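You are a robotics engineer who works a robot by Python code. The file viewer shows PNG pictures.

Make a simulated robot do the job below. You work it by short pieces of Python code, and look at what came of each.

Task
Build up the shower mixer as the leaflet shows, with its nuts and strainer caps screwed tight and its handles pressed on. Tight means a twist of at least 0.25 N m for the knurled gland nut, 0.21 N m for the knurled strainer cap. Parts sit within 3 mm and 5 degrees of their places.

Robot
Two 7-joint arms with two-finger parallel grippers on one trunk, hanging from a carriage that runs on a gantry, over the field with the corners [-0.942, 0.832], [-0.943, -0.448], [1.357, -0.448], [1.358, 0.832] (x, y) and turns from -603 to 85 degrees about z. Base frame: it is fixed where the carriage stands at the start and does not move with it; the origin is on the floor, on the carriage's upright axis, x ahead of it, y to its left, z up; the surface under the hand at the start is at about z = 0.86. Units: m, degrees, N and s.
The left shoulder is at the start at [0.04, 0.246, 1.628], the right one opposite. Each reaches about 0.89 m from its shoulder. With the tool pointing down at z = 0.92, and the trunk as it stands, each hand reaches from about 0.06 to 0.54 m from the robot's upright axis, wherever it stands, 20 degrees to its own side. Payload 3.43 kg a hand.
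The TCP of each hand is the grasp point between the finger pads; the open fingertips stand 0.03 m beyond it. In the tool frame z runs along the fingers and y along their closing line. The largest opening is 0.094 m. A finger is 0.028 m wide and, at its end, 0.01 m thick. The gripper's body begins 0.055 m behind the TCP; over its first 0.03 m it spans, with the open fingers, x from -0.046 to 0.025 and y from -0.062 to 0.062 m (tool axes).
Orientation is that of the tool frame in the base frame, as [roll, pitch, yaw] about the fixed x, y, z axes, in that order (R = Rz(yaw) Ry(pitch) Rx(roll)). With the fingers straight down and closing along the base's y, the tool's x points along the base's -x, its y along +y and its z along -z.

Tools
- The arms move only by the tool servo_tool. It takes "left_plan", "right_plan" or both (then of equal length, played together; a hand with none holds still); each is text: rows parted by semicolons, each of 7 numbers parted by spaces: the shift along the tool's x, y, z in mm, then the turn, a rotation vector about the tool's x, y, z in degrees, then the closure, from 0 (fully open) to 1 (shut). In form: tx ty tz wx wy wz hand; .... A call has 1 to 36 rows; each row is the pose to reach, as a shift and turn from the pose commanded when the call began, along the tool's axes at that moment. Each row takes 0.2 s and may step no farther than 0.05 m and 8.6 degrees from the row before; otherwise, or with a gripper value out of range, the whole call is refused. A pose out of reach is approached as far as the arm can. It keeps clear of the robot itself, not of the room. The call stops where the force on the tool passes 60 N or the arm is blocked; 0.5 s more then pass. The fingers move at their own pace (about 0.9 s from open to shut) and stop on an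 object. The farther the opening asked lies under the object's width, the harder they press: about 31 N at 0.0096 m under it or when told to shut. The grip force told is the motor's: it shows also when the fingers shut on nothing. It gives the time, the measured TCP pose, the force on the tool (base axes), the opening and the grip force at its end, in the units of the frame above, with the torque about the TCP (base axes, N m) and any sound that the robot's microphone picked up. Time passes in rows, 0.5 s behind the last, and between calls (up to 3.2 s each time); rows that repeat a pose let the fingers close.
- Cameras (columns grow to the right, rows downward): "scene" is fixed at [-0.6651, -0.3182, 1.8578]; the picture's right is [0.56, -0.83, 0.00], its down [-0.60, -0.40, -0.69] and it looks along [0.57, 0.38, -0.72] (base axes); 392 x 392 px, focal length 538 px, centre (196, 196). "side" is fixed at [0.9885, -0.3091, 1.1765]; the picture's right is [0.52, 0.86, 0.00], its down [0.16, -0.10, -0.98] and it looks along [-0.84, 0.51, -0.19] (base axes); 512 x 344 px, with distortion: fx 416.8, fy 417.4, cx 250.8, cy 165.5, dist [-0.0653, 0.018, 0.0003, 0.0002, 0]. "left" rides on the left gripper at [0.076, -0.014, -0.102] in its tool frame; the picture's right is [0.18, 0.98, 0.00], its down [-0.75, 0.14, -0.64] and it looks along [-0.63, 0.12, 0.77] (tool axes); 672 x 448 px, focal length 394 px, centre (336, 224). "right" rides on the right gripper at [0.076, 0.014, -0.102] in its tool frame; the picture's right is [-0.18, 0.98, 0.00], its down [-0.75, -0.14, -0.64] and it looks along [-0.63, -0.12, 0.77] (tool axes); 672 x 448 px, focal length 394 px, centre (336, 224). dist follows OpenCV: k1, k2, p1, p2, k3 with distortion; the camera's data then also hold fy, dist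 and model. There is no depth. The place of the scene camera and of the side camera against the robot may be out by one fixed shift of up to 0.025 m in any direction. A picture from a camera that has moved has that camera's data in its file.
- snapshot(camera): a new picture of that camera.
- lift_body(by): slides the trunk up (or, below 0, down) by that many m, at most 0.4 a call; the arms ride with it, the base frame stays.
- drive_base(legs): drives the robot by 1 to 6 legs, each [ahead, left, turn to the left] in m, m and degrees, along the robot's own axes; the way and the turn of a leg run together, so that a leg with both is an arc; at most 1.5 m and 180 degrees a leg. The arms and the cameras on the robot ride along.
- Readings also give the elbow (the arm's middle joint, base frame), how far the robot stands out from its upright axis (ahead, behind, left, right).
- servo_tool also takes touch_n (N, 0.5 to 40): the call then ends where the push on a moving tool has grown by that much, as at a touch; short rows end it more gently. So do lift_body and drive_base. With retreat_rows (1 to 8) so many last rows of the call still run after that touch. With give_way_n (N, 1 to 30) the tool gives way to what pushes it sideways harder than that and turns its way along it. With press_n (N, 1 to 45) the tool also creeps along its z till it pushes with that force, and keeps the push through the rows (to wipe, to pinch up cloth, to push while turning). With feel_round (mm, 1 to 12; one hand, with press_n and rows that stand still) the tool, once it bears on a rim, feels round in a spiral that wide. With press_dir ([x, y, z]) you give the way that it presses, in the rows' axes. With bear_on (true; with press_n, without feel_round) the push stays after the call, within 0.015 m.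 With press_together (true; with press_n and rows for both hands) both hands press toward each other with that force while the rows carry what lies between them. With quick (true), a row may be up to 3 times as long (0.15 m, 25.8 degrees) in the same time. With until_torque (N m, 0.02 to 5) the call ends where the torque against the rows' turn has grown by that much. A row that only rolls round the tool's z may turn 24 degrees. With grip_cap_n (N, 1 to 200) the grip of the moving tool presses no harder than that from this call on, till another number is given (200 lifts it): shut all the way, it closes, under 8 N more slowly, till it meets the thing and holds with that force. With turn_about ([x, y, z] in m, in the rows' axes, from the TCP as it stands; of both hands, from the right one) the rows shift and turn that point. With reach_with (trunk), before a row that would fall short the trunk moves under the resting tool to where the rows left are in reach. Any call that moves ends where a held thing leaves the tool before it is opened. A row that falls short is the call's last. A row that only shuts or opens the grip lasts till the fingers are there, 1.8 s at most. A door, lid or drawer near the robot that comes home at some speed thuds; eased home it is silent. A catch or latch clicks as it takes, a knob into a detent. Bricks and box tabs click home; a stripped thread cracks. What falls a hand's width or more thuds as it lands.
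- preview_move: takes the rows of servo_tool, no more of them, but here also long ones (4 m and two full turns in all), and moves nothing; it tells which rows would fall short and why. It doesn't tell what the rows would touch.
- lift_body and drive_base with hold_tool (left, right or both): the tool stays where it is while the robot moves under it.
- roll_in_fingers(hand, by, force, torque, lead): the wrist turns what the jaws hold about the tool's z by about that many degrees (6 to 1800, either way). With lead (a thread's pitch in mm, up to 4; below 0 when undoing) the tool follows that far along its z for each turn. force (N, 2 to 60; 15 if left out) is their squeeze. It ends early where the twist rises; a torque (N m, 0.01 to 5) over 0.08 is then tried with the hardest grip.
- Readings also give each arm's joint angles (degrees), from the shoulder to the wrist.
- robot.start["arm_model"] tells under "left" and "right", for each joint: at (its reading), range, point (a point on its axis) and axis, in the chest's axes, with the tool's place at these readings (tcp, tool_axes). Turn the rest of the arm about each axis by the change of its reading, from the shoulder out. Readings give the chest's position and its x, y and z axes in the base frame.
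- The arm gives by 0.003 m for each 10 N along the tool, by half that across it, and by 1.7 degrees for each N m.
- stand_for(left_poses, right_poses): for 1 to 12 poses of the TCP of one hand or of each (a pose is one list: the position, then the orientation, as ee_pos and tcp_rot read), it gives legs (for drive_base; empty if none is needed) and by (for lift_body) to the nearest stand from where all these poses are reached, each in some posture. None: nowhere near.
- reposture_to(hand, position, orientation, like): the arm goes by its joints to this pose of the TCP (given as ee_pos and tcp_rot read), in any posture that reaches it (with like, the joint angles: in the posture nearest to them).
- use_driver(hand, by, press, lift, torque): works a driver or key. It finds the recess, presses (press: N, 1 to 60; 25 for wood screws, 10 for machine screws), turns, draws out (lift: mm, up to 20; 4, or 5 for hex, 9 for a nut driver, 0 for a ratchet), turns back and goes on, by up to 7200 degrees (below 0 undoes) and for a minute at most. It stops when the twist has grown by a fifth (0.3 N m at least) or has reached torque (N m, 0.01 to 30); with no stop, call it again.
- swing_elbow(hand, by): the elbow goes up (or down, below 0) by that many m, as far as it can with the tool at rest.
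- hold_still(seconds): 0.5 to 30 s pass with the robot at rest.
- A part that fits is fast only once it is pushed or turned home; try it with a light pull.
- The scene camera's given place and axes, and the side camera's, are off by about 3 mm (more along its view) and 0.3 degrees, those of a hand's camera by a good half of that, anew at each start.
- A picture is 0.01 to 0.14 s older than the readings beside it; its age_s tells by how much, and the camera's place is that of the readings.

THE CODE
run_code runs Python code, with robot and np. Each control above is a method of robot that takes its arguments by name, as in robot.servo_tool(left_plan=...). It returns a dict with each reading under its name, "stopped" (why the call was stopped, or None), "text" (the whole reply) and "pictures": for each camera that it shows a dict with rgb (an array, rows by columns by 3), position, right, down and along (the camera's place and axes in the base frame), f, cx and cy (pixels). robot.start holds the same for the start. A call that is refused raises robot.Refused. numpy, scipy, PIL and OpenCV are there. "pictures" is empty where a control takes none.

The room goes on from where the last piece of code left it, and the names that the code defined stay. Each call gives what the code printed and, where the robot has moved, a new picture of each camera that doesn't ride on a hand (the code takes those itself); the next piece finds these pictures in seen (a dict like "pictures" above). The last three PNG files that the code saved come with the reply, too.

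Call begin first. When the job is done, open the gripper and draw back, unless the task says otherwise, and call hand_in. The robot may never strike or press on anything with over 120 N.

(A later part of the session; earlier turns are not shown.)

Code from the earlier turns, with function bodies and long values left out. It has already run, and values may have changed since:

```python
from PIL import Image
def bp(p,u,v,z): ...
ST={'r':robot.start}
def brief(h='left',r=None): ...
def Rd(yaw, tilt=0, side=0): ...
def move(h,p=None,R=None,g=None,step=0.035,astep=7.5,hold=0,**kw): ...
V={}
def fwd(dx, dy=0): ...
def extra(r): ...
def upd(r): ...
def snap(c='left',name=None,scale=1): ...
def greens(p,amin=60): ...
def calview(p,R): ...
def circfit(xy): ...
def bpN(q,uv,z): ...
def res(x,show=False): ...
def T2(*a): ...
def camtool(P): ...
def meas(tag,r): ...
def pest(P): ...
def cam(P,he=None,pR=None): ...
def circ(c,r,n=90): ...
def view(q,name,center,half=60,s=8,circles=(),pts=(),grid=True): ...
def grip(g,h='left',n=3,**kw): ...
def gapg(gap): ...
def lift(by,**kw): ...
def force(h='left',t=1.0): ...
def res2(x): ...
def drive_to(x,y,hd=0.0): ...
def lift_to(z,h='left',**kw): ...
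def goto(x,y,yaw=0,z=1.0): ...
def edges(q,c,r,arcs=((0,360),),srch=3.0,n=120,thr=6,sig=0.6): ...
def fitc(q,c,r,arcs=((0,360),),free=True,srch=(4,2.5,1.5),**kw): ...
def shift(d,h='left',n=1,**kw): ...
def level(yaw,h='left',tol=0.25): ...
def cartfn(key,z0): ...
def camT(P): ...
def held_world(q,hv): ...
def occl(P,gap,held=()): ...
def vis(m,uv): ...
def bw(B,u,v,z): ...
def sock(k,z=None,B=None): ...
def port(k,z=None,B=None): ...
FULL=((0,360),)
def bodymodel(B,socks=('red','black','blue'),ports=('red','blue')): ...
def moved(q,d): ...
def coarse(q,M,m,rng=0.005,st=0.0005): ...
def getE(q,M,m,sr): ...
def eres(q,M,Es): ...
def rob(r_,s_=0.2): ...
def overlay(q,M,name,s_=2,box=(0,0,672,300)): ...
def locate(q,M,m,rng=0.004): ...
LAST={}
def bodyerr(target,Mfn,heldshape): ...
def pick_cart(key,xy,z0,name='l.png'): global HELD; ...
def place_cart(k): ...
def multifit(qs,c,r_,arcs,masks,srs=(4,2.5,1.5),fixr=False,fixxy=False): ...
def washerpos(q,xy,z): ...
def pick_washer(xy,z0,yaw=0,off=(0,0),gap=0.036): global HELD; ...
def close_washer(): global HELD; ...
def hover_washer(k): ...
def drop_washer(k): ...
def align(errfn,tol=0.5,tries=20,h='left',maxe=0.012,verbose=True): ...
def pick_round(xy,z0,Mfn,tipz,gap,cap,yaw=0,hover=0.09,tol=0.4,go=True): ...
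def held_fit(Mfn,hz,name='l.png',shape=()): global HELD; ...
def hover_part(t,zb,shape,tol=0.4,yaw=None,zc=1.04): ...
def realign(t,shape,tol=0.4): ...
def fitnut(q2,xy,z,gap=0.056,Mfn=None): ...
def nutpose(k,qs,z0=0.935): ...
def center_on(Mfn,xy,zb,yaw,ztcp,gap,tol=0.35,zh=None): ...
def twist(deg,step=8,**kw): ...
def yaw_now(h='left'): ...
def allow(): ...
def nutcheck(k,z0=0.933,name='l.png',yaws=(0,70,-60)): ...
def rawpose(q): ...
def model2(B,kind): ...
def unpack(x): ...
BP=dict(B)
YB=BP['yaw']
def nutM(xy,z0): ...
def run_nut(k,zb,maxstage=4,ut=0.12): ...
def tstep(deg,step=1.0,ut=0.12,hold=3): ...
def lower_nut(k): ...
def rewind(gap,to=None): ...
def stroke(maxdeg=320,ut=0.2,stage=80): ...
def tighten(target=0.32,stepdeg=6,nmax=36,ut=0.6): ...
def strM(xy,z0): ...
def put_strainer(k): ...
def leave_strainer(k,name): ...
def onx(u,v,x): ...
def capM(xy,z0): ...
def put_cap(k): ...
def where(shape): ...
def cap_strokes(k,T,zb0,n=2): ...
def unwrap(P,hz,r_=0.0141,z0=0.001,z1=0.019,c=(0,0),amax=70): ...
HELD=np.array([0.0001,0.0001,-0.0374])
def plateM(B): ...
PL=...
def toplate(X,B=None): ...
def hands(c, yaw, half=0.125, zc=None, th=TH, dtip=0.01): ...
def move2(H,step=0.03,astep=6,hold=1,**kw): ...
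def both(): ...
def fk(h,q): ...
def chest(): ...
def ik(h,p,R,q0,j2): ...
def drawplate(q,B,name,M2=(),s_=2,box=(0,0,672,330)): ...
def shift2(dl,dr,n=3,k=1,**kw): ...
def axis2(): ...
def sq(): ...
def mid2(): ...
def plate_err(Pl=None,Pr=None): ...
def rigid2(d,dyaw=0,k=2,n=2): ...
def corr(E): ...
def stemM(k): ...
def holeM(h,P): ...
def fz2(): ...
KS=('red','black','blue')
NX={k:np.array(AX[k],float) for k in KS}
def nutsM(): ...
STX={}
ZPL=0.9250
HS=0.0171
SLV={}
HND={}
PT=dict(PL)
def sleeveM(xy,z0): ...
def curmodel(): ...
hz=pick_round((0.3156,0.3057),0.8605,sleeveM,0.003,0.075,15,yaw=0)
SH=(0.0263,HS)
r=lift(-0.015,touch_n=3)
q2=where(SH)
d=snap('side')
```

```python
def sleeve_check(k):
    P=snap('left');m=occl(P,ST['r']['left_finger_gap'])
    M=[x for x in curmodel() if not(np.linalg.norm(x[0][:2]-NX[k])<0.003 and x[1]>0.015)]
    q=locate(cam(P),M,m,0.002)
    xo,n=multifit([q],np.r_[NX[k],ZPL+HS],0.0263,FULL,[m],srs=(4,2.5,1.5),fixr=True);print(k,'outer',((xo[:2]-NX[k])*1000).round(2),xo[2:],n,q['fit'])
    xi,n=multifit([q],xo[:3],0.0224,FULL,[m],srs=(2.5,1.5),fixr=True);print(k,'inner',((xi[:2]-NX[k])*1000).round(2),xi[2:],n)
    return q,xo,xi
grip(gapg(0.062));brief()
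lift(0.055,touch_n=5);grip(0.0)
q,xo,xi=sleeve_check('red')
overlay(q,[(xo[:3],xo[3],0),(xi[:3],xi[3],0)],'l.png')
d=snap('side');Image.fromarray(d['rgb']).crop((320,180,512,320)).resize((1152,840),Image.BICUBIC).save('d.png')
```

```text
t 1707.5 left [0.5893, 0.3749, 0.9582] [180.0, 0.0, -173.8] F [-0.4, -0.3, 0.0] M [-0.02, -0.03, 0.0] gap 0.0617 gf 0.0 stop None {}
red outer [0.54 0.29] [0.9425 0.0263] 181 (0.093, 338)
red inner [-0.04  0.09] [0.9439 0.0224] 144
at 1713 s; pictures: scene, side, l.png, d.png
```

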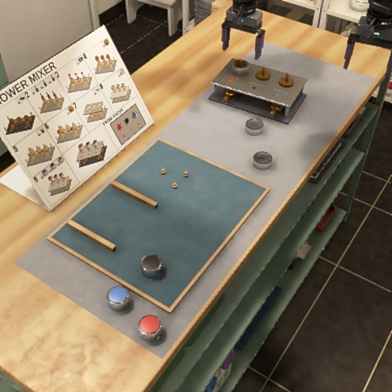

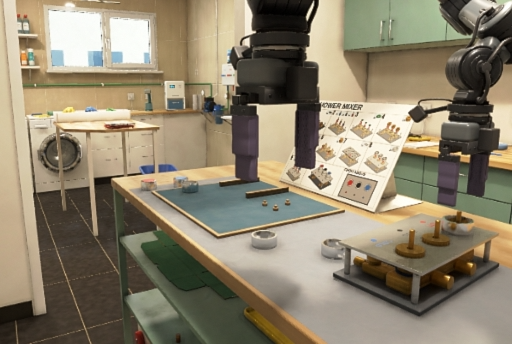

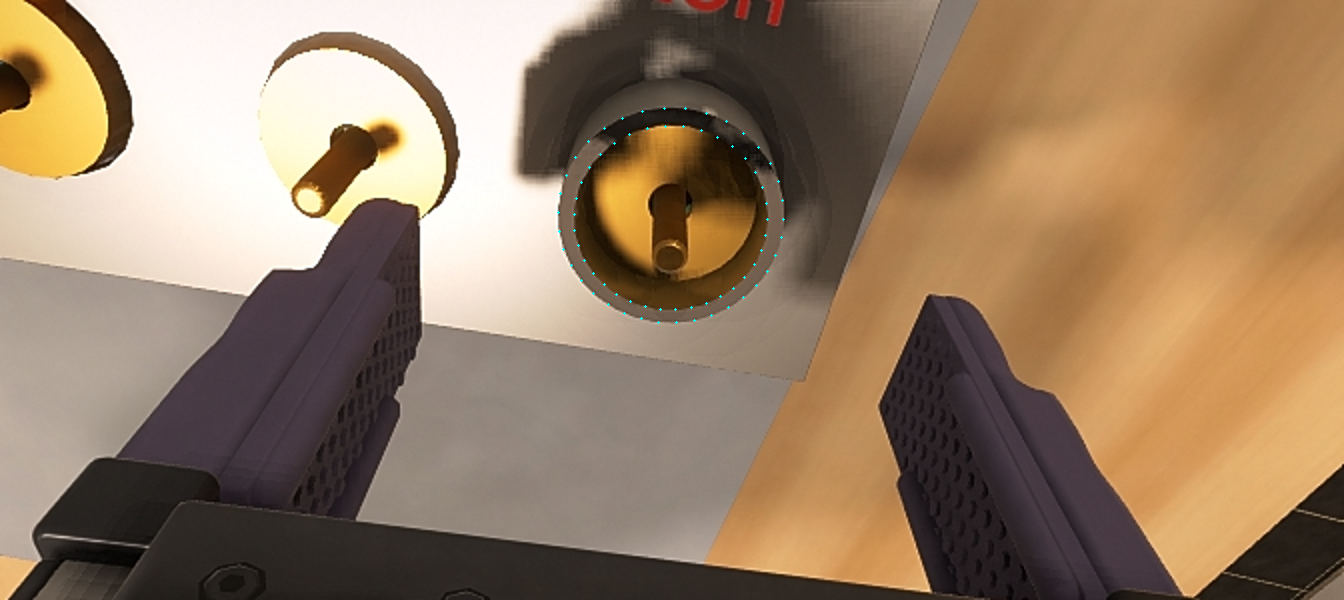

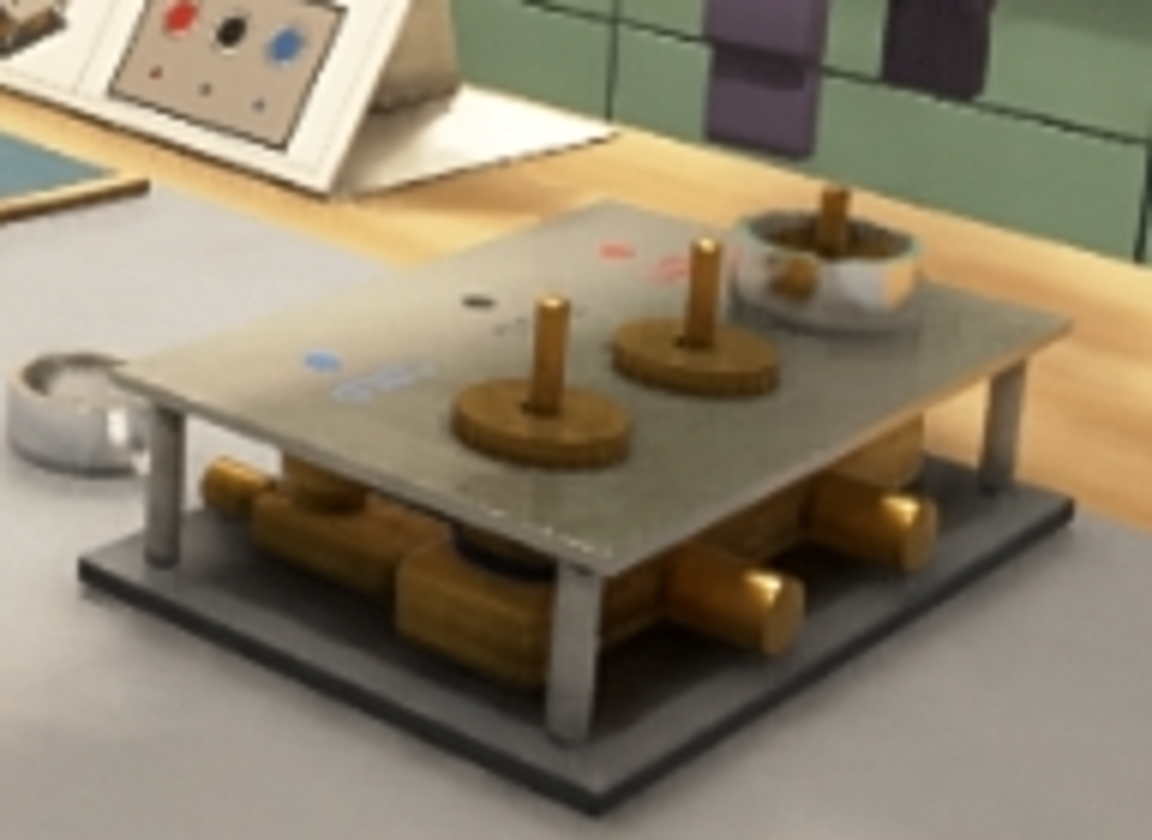

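```python
HS=0.018;SH=(0.0263,HS)
def sleeveM(xy,z0): return [(np.r_[xy,z0+HS],0.0263,FULL),(np.r_[xy,z0+HS],0.0225,FULL)]
SLV['red']=NX['red']+[0.0003,0.0002]
q=cam(V['sl0']);c3=fitc(q,bp(q,341.5,109,0.878),0.0263,srch=(3,2,1.5),free=False)[0];print(c3)
hz=pick_round((0.3165,0.135),0.860,sleeveM,0.003,0.075,15,yaw=0)
held_fit(sleeveM,hz,'h.png')
```

```text
[0.435  0.2326 0.878 ]
found [0.3225 0.141 ]
align [[7.4, 8.3], [-0.4, -0.4], [0.2, -0.1]]
(0.067, 316) [-1.978  -3.2218  0.5757]
t 1728.7 left [0.3254, 0.1437, 0.8924] [180.0, 0.0, 179.9] F [0.2, -0.7, -0.2] M [0.02, 0.01, 0.03] gap 0.0504 gf 13.7 stop None {}
t 1729.8 left [0.325, 0.1432, 0.9238] [179.9, 0.0, 179.9] F [-0.7, 0.6, 0.4] M [-0.01, 0.02, 0.01] gap 0.0504 gf 13.8 stop None {}
held [  0.2139   0.3223 -32.2419] (0.063, 212) [-0.0002  0.0143 -0.    ]
at 1730 s; pictures: scene, side, h.png
```

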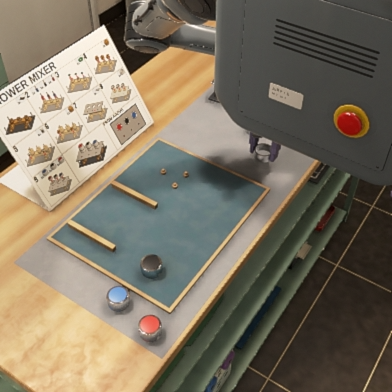

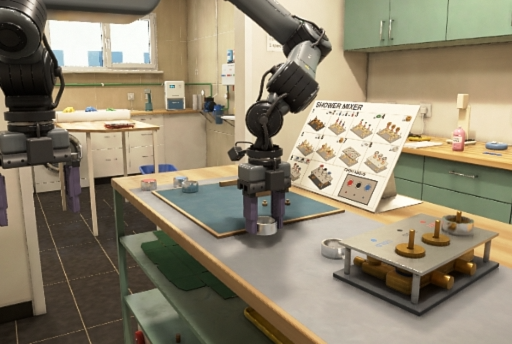

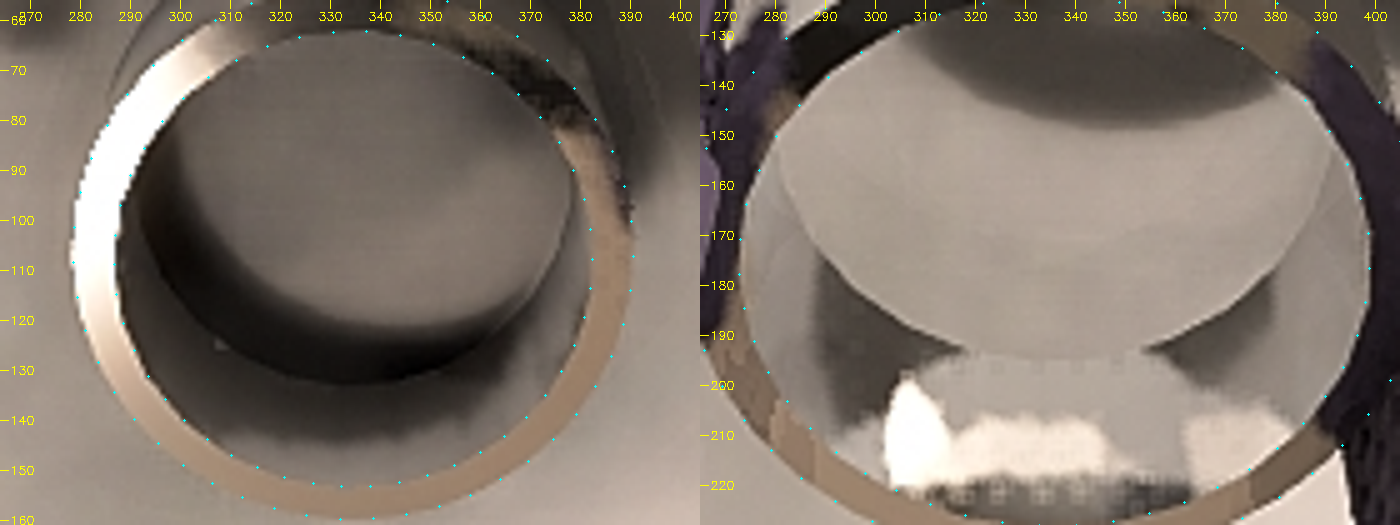

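```python
def sidepic(name='d.png'):
    d=snap('side');Image.fromarray(d['rgb']).crop((320,170,512,320)).resize((1152,900),Image.BICUBIC).save(name)
def place_sleeve(k):
    q2=hover_part(NX[k],0.968,SH,tol=0.8,zc=1.04)
    r=lift(-0.031,touch_n=3)
    if r['stopped']: raise RuntimeError('touch early')
    q2=realign(NX[k],SH,0.4)
    r=lift(-0.016,touch_n=3);brief()
    q2=where(SH);w=held_world(q2,HELD)
    if w[2]>ZPL+0.002 or not r['stopped']: sidepic();raise RuntimeError('not down')
    grip(gapg(0.062));brief()
    lift(0.055,touch_n=5);grip(0.0)
    q,xo,xi=sleeve_check(k);SLV[k]=(xo[:2]+xi[:2])/2
    overlay(q,curmodel(),'l.png');sidepic()
place_sleeve('blue')
```

```text
align [[-2.2, 2.1], [0.4, -0.1]]
[-0.2333 -2.5756 -0.6821] (0.083, 252) [0.605  0.2267 0.9659] [0.6054 0.2266]
align [[1.0, -3.4], [-0.4, -0.2], [-0.4, 0.1], [-0.4, 0.1]]
[1.1266 1.1232 0.2472] (0.133, 243) [0.6058 0.2265 0.9343] [0.6054 0.2266]
  >> stopped: the force on the tool changed by as much as was asked; the commanded pose is now the measured one
t 1743.0 left [0.6057, 0.2241, 0.9581] [-179.9, 0.1, -173.7] F [0.8, 0.0, 1.0] M [0.02, -0.02, -0.03] gap 0.0504 gf 13.8 stop the force on the tool changed by as much as was asked; the commanded pose is now the measured one {}
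(0.096, 212) [0.6055 0.226  0.9263]
t 1744.2 left [0.6057, 0.2241, 0.9581] [-179.9, 0.1, -173.7] F [-1.0, -0.2, -0.8] M [0.02, 0.0, 0.02] gap 0.0625 gf 0.0 stop None {}
blue outer [ 0.11 -0.53] [0.9427 0.0263] 179 (0.109, 375)
blue inner [-0.47 -0.76] [0.9441 0.0224] 143
at 1750 s; pictures: scene, side, l.png, d.png
```

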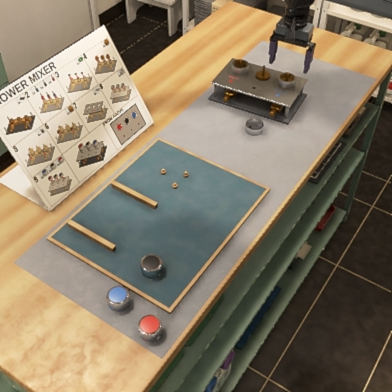

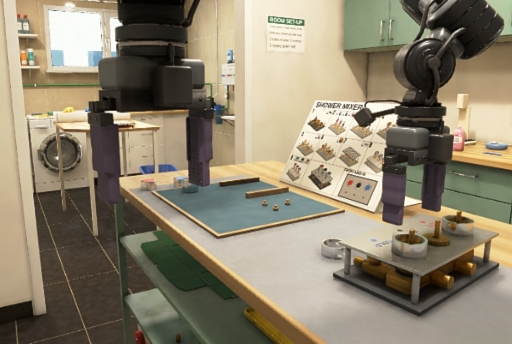

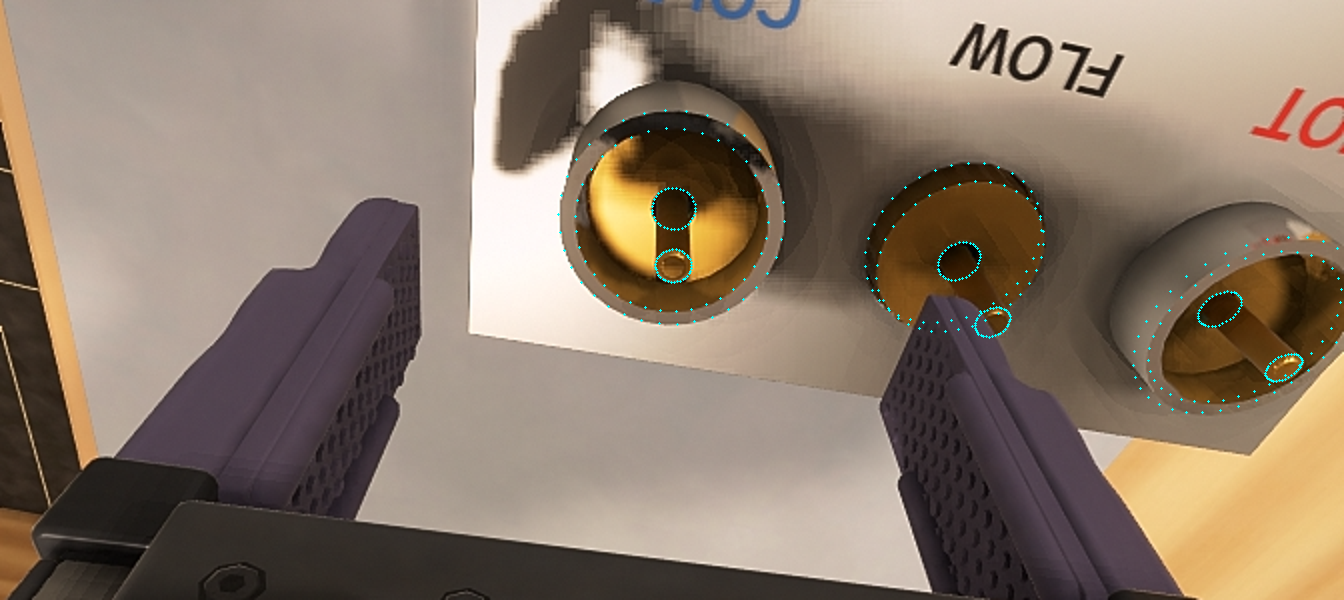

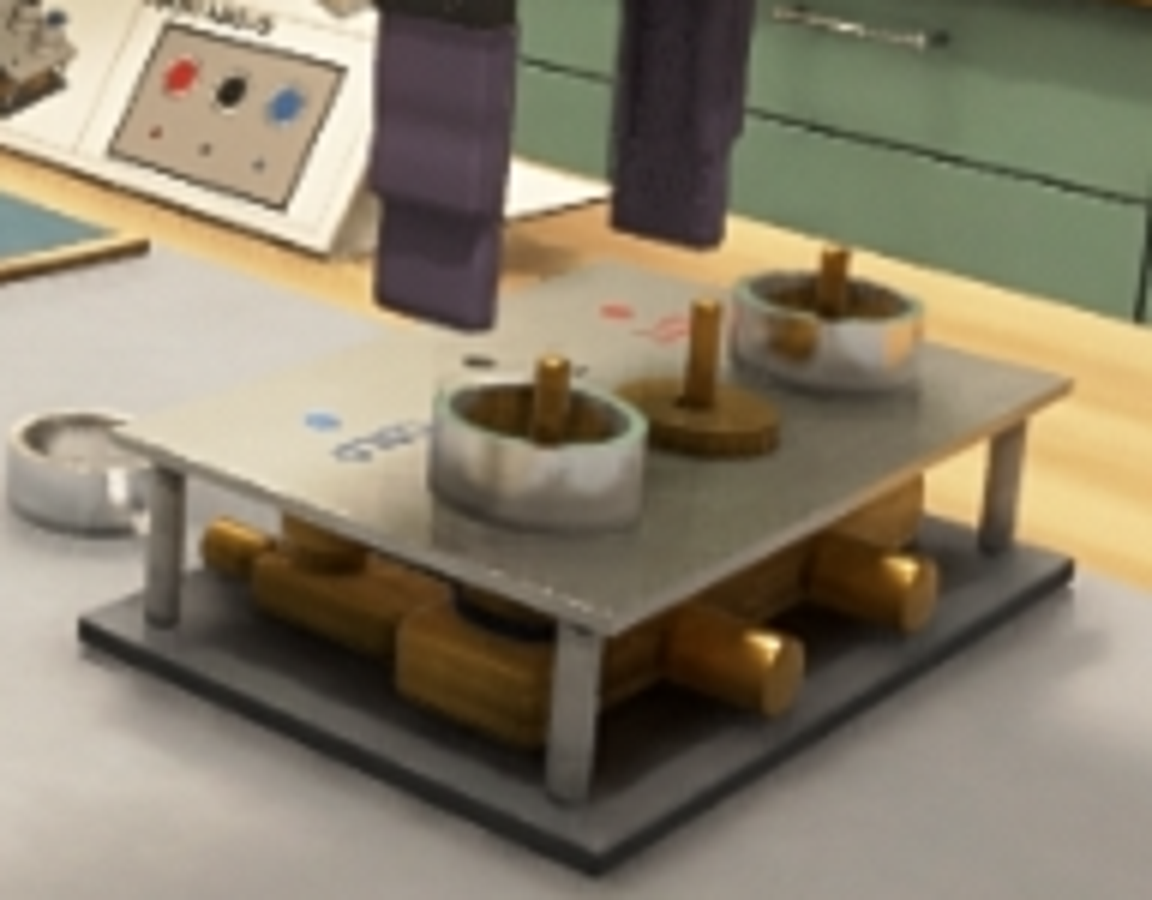

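```python
S2={}
S2['a']=snap('left')
for nm,(u,v,z) in dict(b=(-0.01,0,1.04),c=(-0.02,0.07,1.02),d=(0.02,0.04,1.05),e=(0.02,-0.04,1.05)).items():
    move('left',np.r_[bw(BP,u,v,0)[:2],z],Rd(YB),hold=1);S2[nm]=snap('left')
def baseM():
    M=[(bw(PT,PT['du'],j*PT['pitch'],ZPL),PT['rd'],FULL) for j in(-1,0,1)]
    for k in KS:
        M.append((STX[k][:3],0.0039,((95,265),)));M.append((np.r_[NX[k],0.9321],0.0053,((-90,90),)))
        if k not in SLV: M+=[(np.r_[NX[k],0.9321],0.0209,FULL)]
    return M
ms=[occl(P,0.0935) for P in S2.values()];qs=[locate(cam(P),baseM(),m,0.002) for P,m in zip(S2.values(),ms)]
print([(q['fit'],(q['d'][:3]*1000).round(1).tolist()) for q in qs])
FS={}
for k in('red','blue'):
    xo,n=multifit(qs,np.r_[SLV[k],0.9445],0.026,FULL,ms,srs=(2.5,2,1.5));print(k,'outer',((xo[:2]-NX[k])*1000).round(2),xo[2:],n)
    xi,n=multifit(qs,xo[:3],0.0222,FULL,ms,srs=(2,1.5));print(k,'inner',((xi[:2]-NX[k])*1000).round(2),xi[2:],n);FS[k]=(xo,xi)
MM=[(x[:3],x[3],0) for k in FS for x in FS[k]]
Image.fromarray(np.vstack([overlay(q,MM,None,2,(0,0,672,230)) for q in qs[:3]])).save('l.png')
```

```text
[((0.07, 196), [-0.0, 0.2, -0.8]), ((0.08, 216), [-0.0, 0.3, 0.1]), ((0.075, 149), [0.9, -0.2, 0.1]), ((0.141, 130), [-0.6, -0.6, 0.0]), ((0.094, 237), [0.1, 0.6, 0.7])]
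red outer [-1.49 -0.47] [0.9471 0.0256] 728
red inner [-1.52 -0.5 ] [0.9471 0.0219] 694
blue outer [-1.84 -0.99] [0.947  0.0256] 559
blue inner [-1.77 -1.01] [0.947 0.022] 504
at 1754 s; pictures: scene, side, l.png
```

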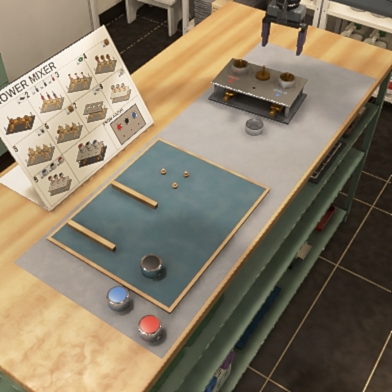

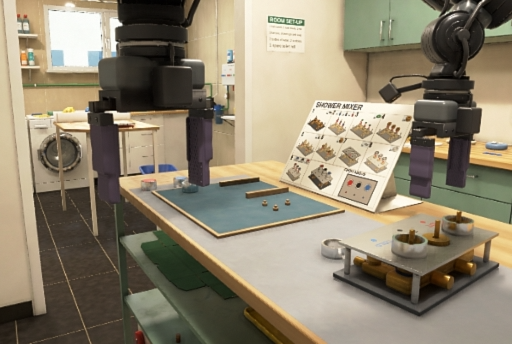

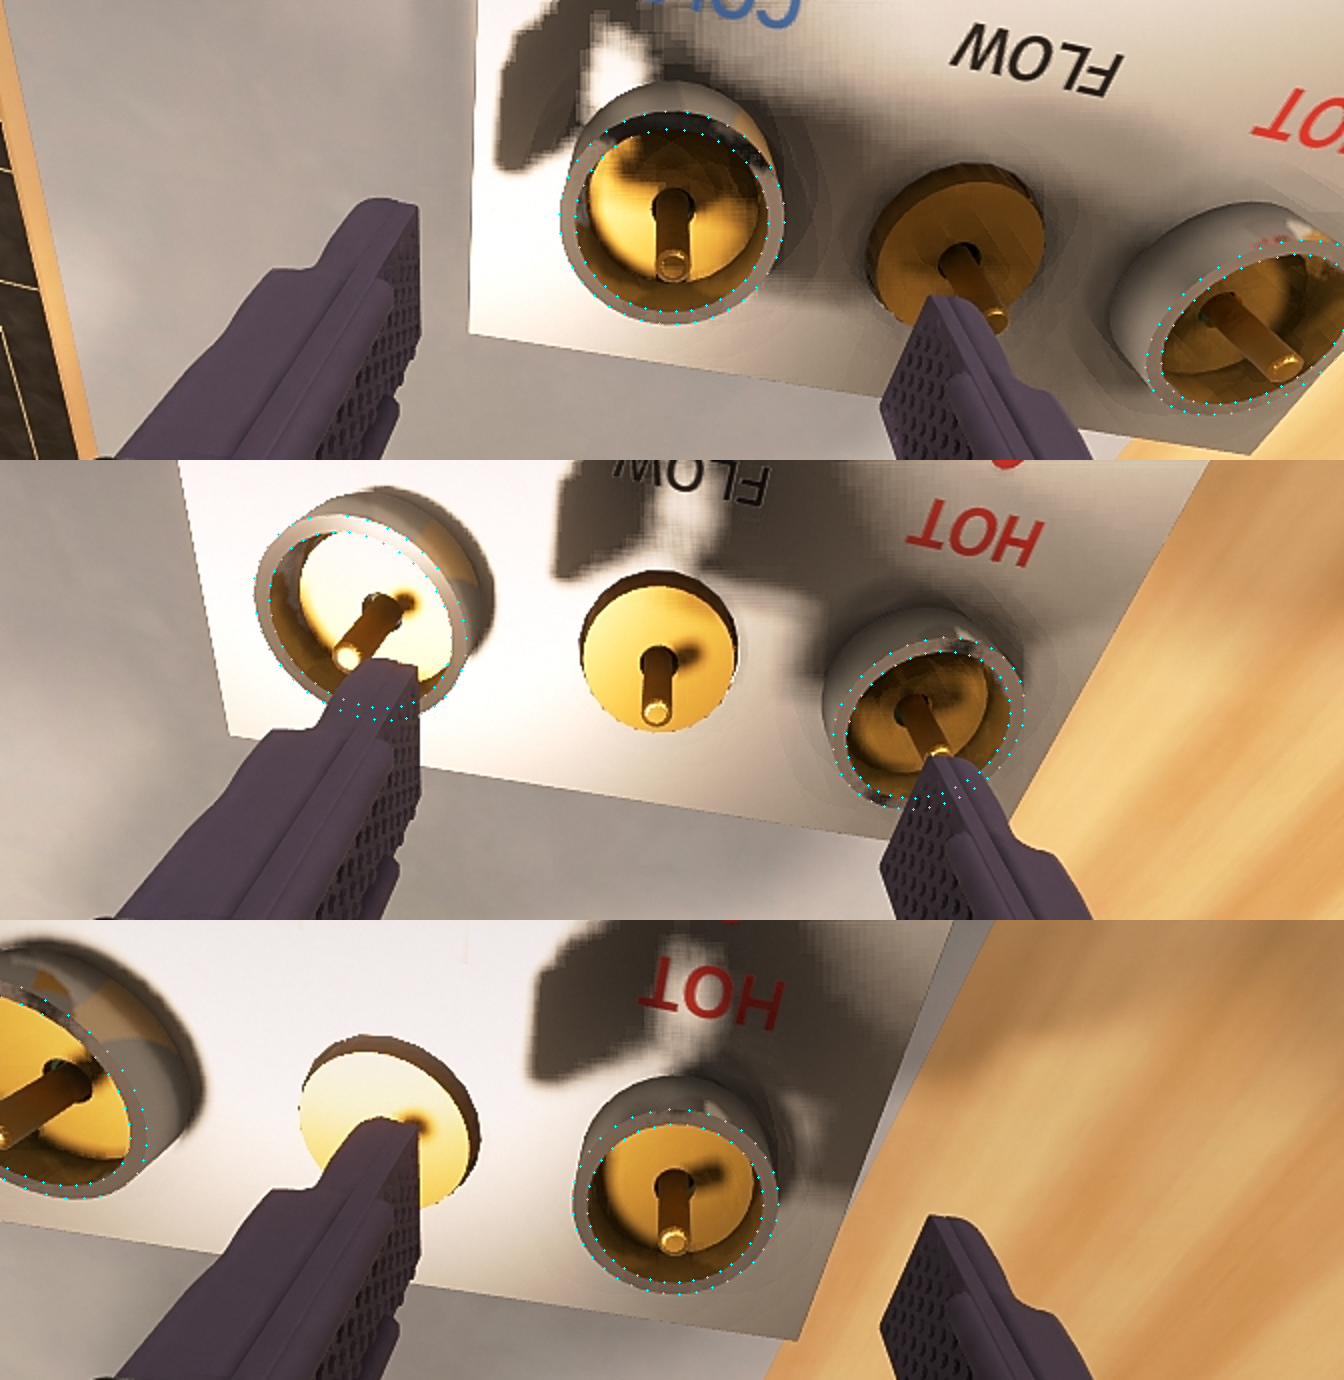

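```python
HS=0.022;SH=(0.0256,HS)
def sleeveM(xy,z0): return [(np.r_[xy,z0+HS],0.0256,FULL),(np.r_[xy,z0+HS],0.02195,FULL)]
for k in FS: SLV[k]=(FS[k][0][:2]+FS[k][1][:2])/2
def sleeve_check(k):
    P=snap('left');m=occl(P,ST['r']['left_finger_gap'])
    M=[x for x in curmodel() if not(np.linalg.norm(x[0][:2]-NX[k])<0.004 and x[1]>0.015)]
    q=locate(cam(P),M,m,0.002)
    co,_,_,n=fitc(q,np.r_[NX[k],ZPL+HS],0.0256,srch=(3,2,1.5),free=False);ci,_,_,n2=fitc(q,co,0.02195,srch=(2,1.5),free=False)
    print(k,'outer',((co[:2]-NX[k])*1000).round(2),n,'inner',((ci[:2]-NX[k])*1000).round(2),n2,q['fit'])
    return q,np.r_[co,0.0256],np.r_[ci,0.02195]
def recentre(k):
    lift_to(1.03);move('left',None,Rd(YB));goto(SLV[k][0],SLV[k][1],YB,1.03);level(YB,tol=0.2)
    grip(gapg(0.063));lift_to(0.996)
    def f(q):
        q2=locate(q,curmodel(),occl(q,0.063),0.002);LAST['q']=q2;return SLV[k]-q2['p'][:2]
    q,e=align(f,0.5,maxe=0.005);q2=LAST['q'];print(q2['fit'],q2['d'][:3]*1000)
    LAST['im']=view(q2,None,np.r_[SLV[k],ZPL+0.015],half=70,s=5,circles=[m[:2] for m in sleeveM(SLV[k],ZPL)])
    r=lift(0.958-q2['p'][2],touch_n=3)
    if r['stopped']: raise RuntimeError('touch')
    z1=pest(snap('left'))[0][2]
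    grip(1.0,n=2,grip_cap_n=15);brief();lift(0.011);brief();del SLV[k]
    held_fit(sleeveM,ZPL-z1,'h.png')
    q2=realign(NX[k],SH,0.35)
    r=lift(-0.015,touch_n=3);brief()
    q2=where(SH);w=held_world(q2,HELD)
    if w[2]>ZPL+0.002 or not r['stopped']: sidepic();raise RuntimeError('not down')
    grip(gapg(0.062));brief()
    lift(0.055,touch_n=5);grip(0.0)
    q,xo,xi=sleeve_check(k);SLV[k]=(xo[:2]+xi[:2])/2
    overlay(q,curmodel(),'l.png');sidepic()
recentre('blue')
```

```text
align [[-0.1, 0.5]]
(0.068, 682) [0.4016 0.4028 0.2525]
t 1767.2 left [0.6037, 0.225, 0.958] [-179.8, -0.3, -173.5] F [0.6, 0.2, -0.6] M [0.01, -0.01, -0.02] gap 0.0501 gf 14.5 stop None {}
t 1768.1 left [0.6027, 0.2243, 0.9691] [-179.8, -0.3, -173.5] F [0.5, -0.3, -0.2] M [0.0, -0.01, 0.05] gap 0.0501 gf 13.3 stop None {}
held [ -0.1827  -0.0714 -32.6083] (0.06, 205) [-0.0169  0.024  -0.    ]
align [[2.7, 1.6], [-0.4, 0.8], [-0.9, 0.4], [-1.0, 0.2], [0.5, 0.1], [0.3, -0.0]]
[0.1023 0.252  0.293 ] (0.067, 319) [0.6051 0.2267 0.9358] [0.6054 0.2266]
  >> stopped: the force on the tool changed by as much as was asked; the commanded pose is now the measured one
t 1772.2 left [0.6051, 0.2248, 0.9579] [-179.8, -0.3, -173.5] F [-0.1, -0.1, 0.4] M [0.0, -0.02, 0.0] gap 0.0501 gf 14.2 stop the force on the tool changed by as much as was asked; the commanded pose is now the measured one {}
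(0.066, 280) [0.6046 0.2263 0.9252]
t 1773.3 left [0.605, 0.2248, 0.9578] [-179.8, -0.3, -173.5] F [-0.5, -0.2, -0.5] M [0.01, 0.01, 0.0] gap 0.0626 gf 0.0 stop None {}
blue outer [-0.56 -0.18] 117 inner [-0.56 -0.25] 113 (0.072, 457)
at 1779 s; pictures: scene, side, h.png, l.png, d.png
```

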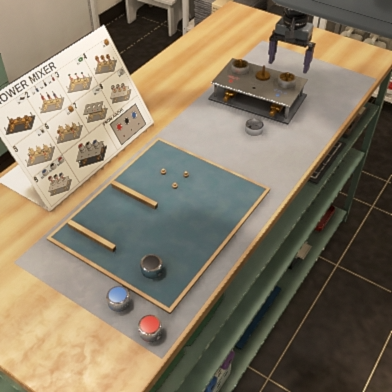

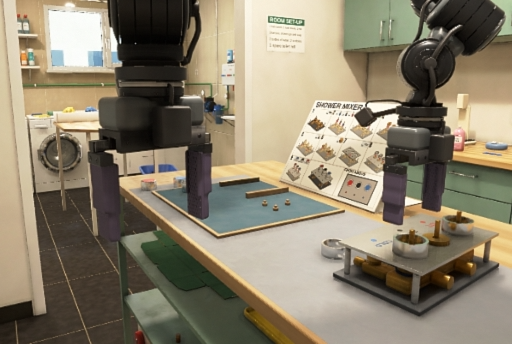

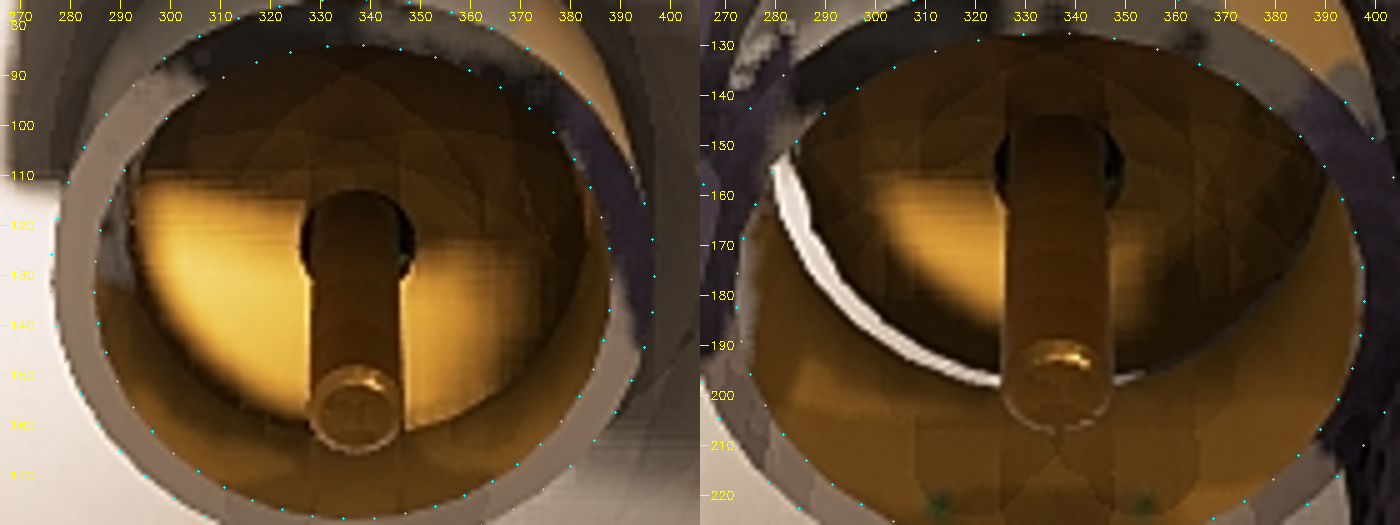

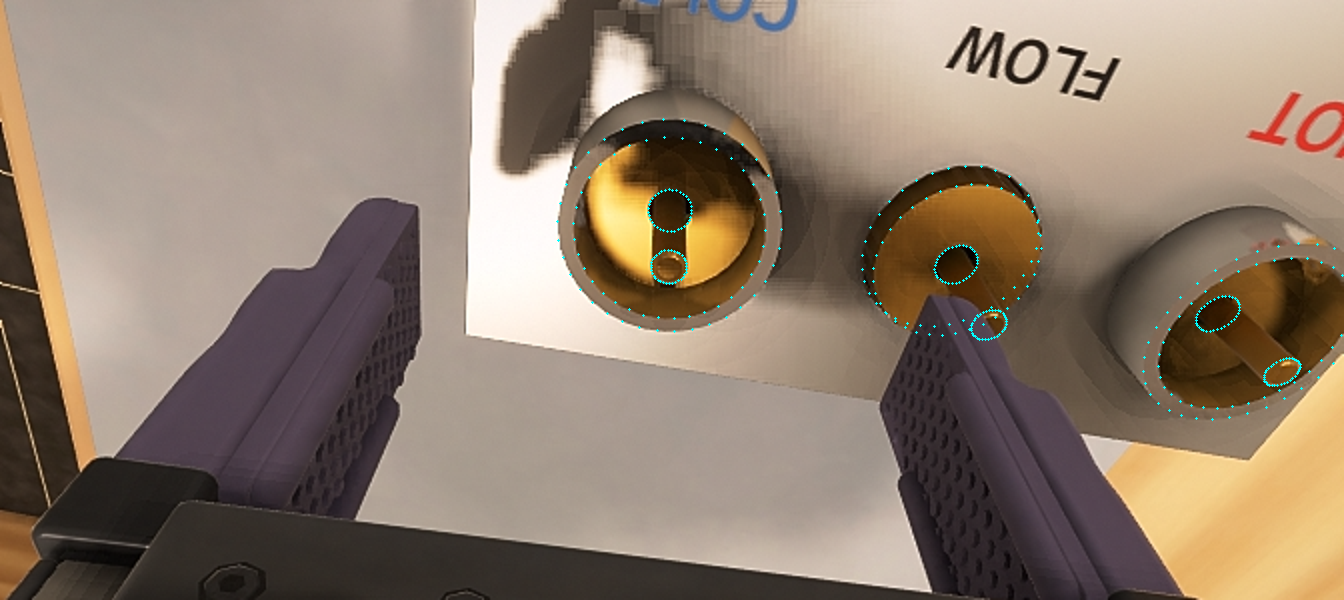

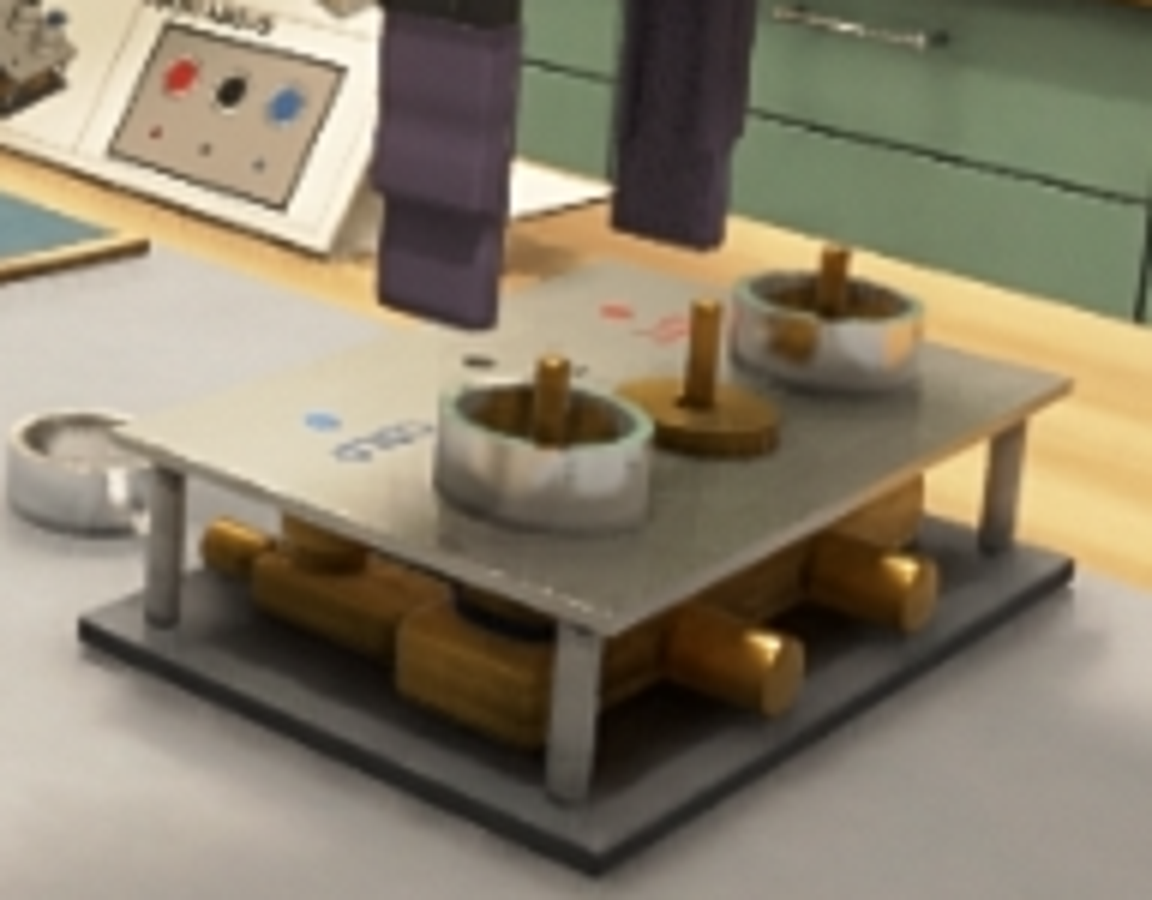

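```python
recentre('red')
```

```text
align [[-0.7, 0.4], [0.0, -0.4]]
(0.061, 596) [-0.056  -0.3832 -0.2155]
t 1790.1 left [0.5878, 0.3741, 0.9584] [-179.9, 0.1, -174.0] F [0.0, -0.3, -0.2] M [-0.02, -0.01, 0.01] gap 0.0506 gf 14.1 stop None {}
t 1790.9 left [0.5859, 0.3752, 0.9693] [-179.9, 0.0, -174.0] F [0.7, -0.1, -0.7] M [-0.01, 0.0, 0.04] gap 0.0506 gf 15.4 stop None {}
held [ -0.3639  -0.0465 -33.0134] (0.051, 208) [0.0004 0.0052 0.    ]
align [[2.4, 0.4], [-0.5, 0.2], [0.0, -0.7], [-0.4, 0.6], [-0.5, 0.7], [0.2, -0.3]]
[0.7388 0.1958 0.1795] (0.053, 221) [0.5892 0.3754 0.9365] [0.5894 0.3752]
  >> stopped: the force on the tool changed by as much as was asked; the commanded pose is now the measured one
t 1795.2 left [0.5888, 0.3755, 0.9584] [180.0, 0.1, -174.0] F [-0.7, 0.0, 0.5] M [0.0, 0.02, -0.01] gap 0.0506 gf 14.0 stop the force on the tool changed by as much as was asked; the commanded pose is now the measured one {}
(0.052, 217) [0.5894 0.3755 0.9251]
t 1796.5 left [0.5888, 0.3756, 0.9583] [180.0, 0.1, -174.0] F [0.8, 0.2, 0.0] M [0.01, 0.01, -0.06] gap 0.0615 gf 0.0 stop None {}
red outer [-0.04  0.46] 117 inner [-0.04  0.44] 116 (0.068, 346)
at 1802 s; pictures: scene, side, h.png, l.png, d.png
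```

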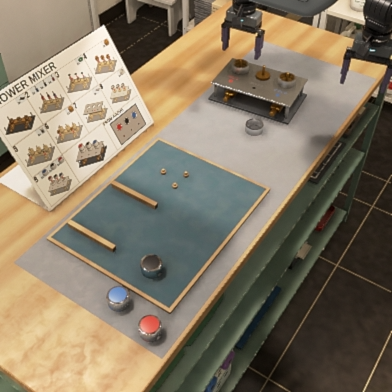

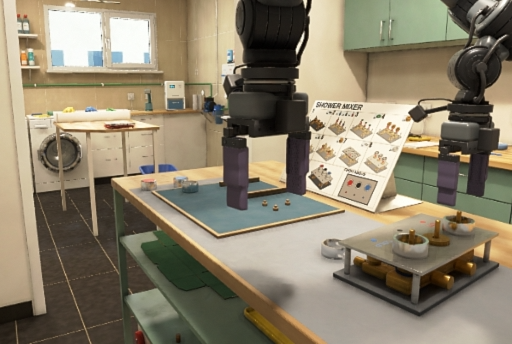

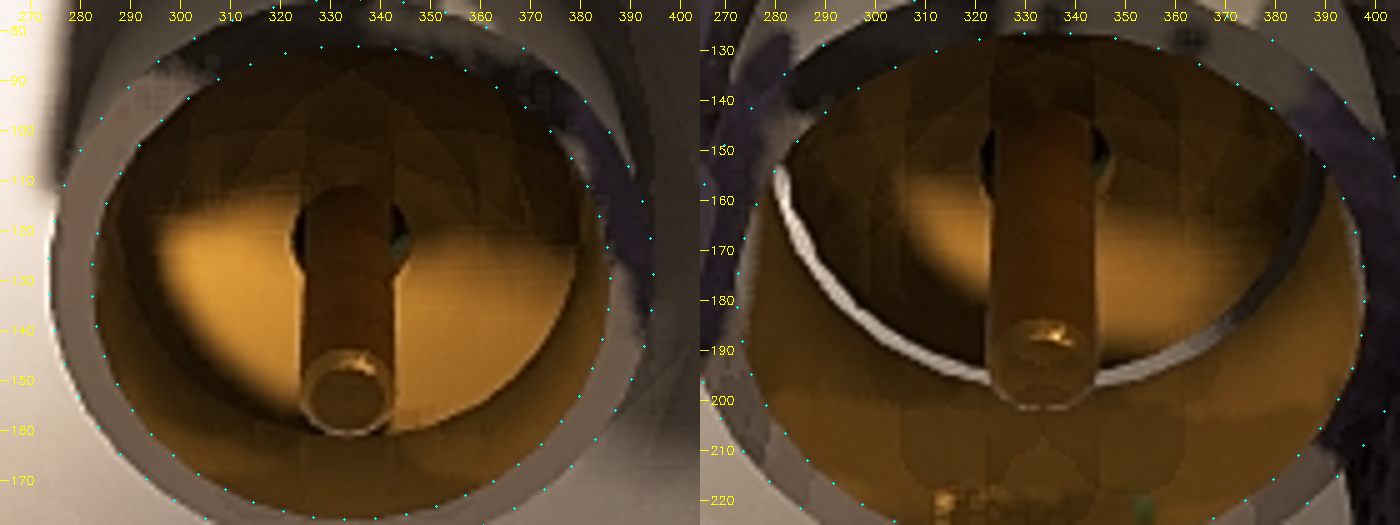

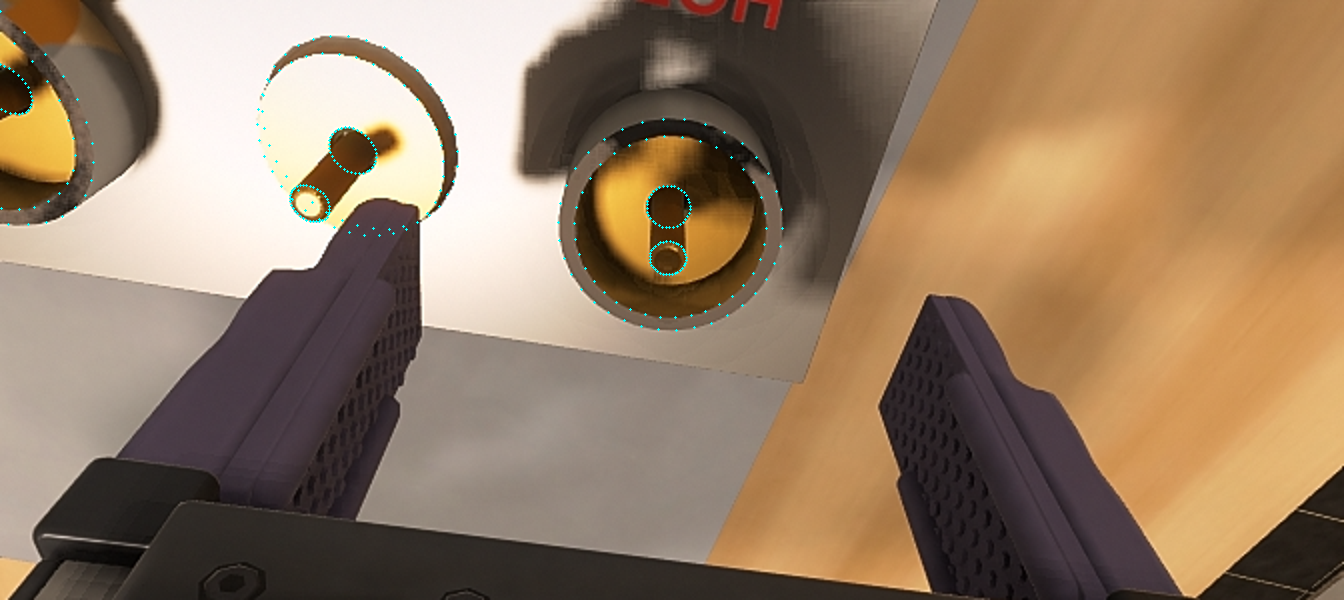

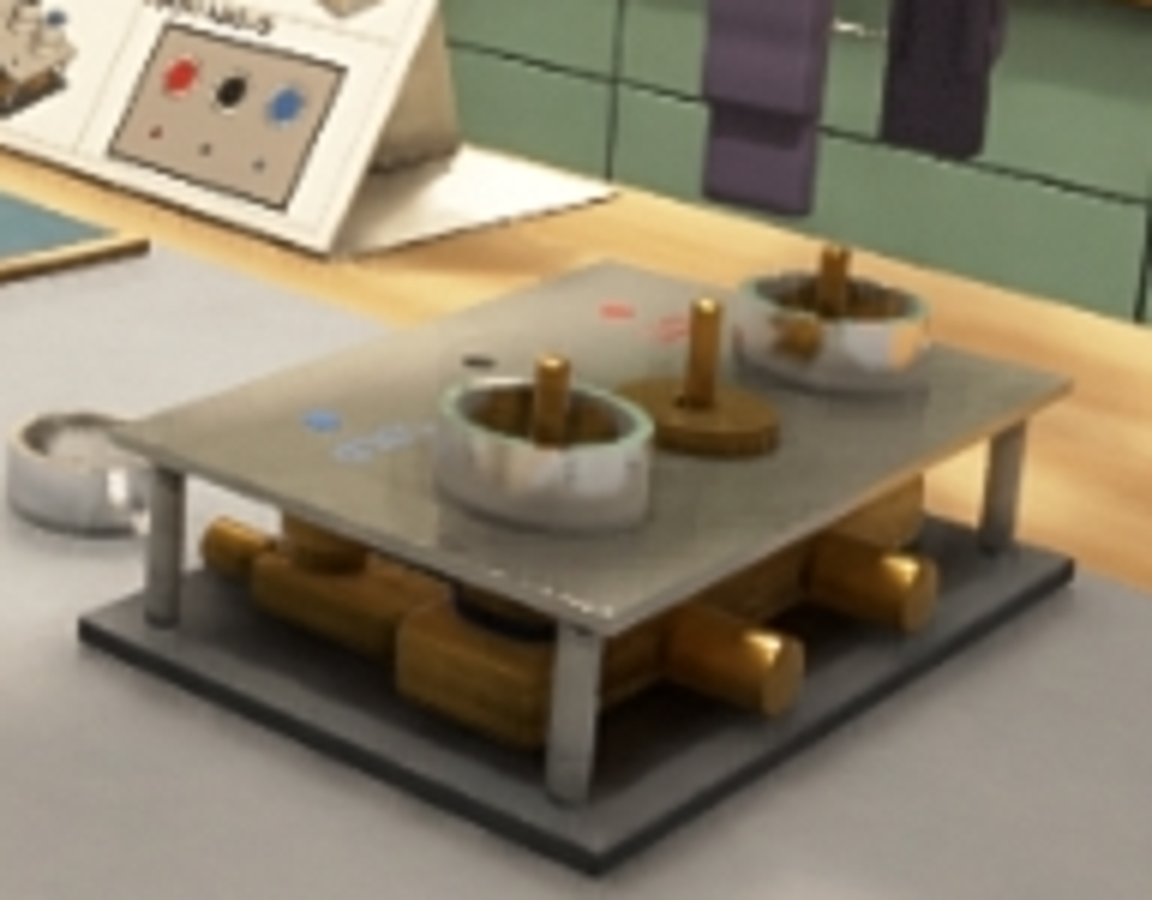

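```python
q=cam(V['sl0']);c3=fitc(q,bp(q,341.5,109,0.8825),0.0256,srch=(3,2,1.5),free=False)[0];print(c3)
hz=pick_round(c3[:2],0.8605,sleeveM,0.003,0.075,15,yaw=0)
held_fit(sleeveM,hz,'h.png')
```

```text
[0.4334 0.2323 0.8825]
found [0.4334 0.2333]
align [[-0.7, 0.1], [-0.1, 0.2]]
(0.063, 296) [ 0.022   0.1654 -0.9727]
t 1814.9 left [0.4329, 0.2314, 0.8924] [-179.9, 0.0, 180.0] F [0.9, 0.0, 1.0] M [0.02, -0.01, -0.01] gap 0.0496 gf 13.8 stop None {}
t 1816.0 left [0.4339, 0.2312, 0.9209] [-179.9, 0.0, 180.0] F [-0.4, 0.1, -0.6] M [0.02, -0.02, -0.01] gap 0.0496 gf 13.9 stop None {}
held [  0.2338  -0.0781 -32.1947] (0.06, 200) [ 0.0002 -0.0118 -0.    ]
at 1816 s; pictures: scene, side, h.png
```

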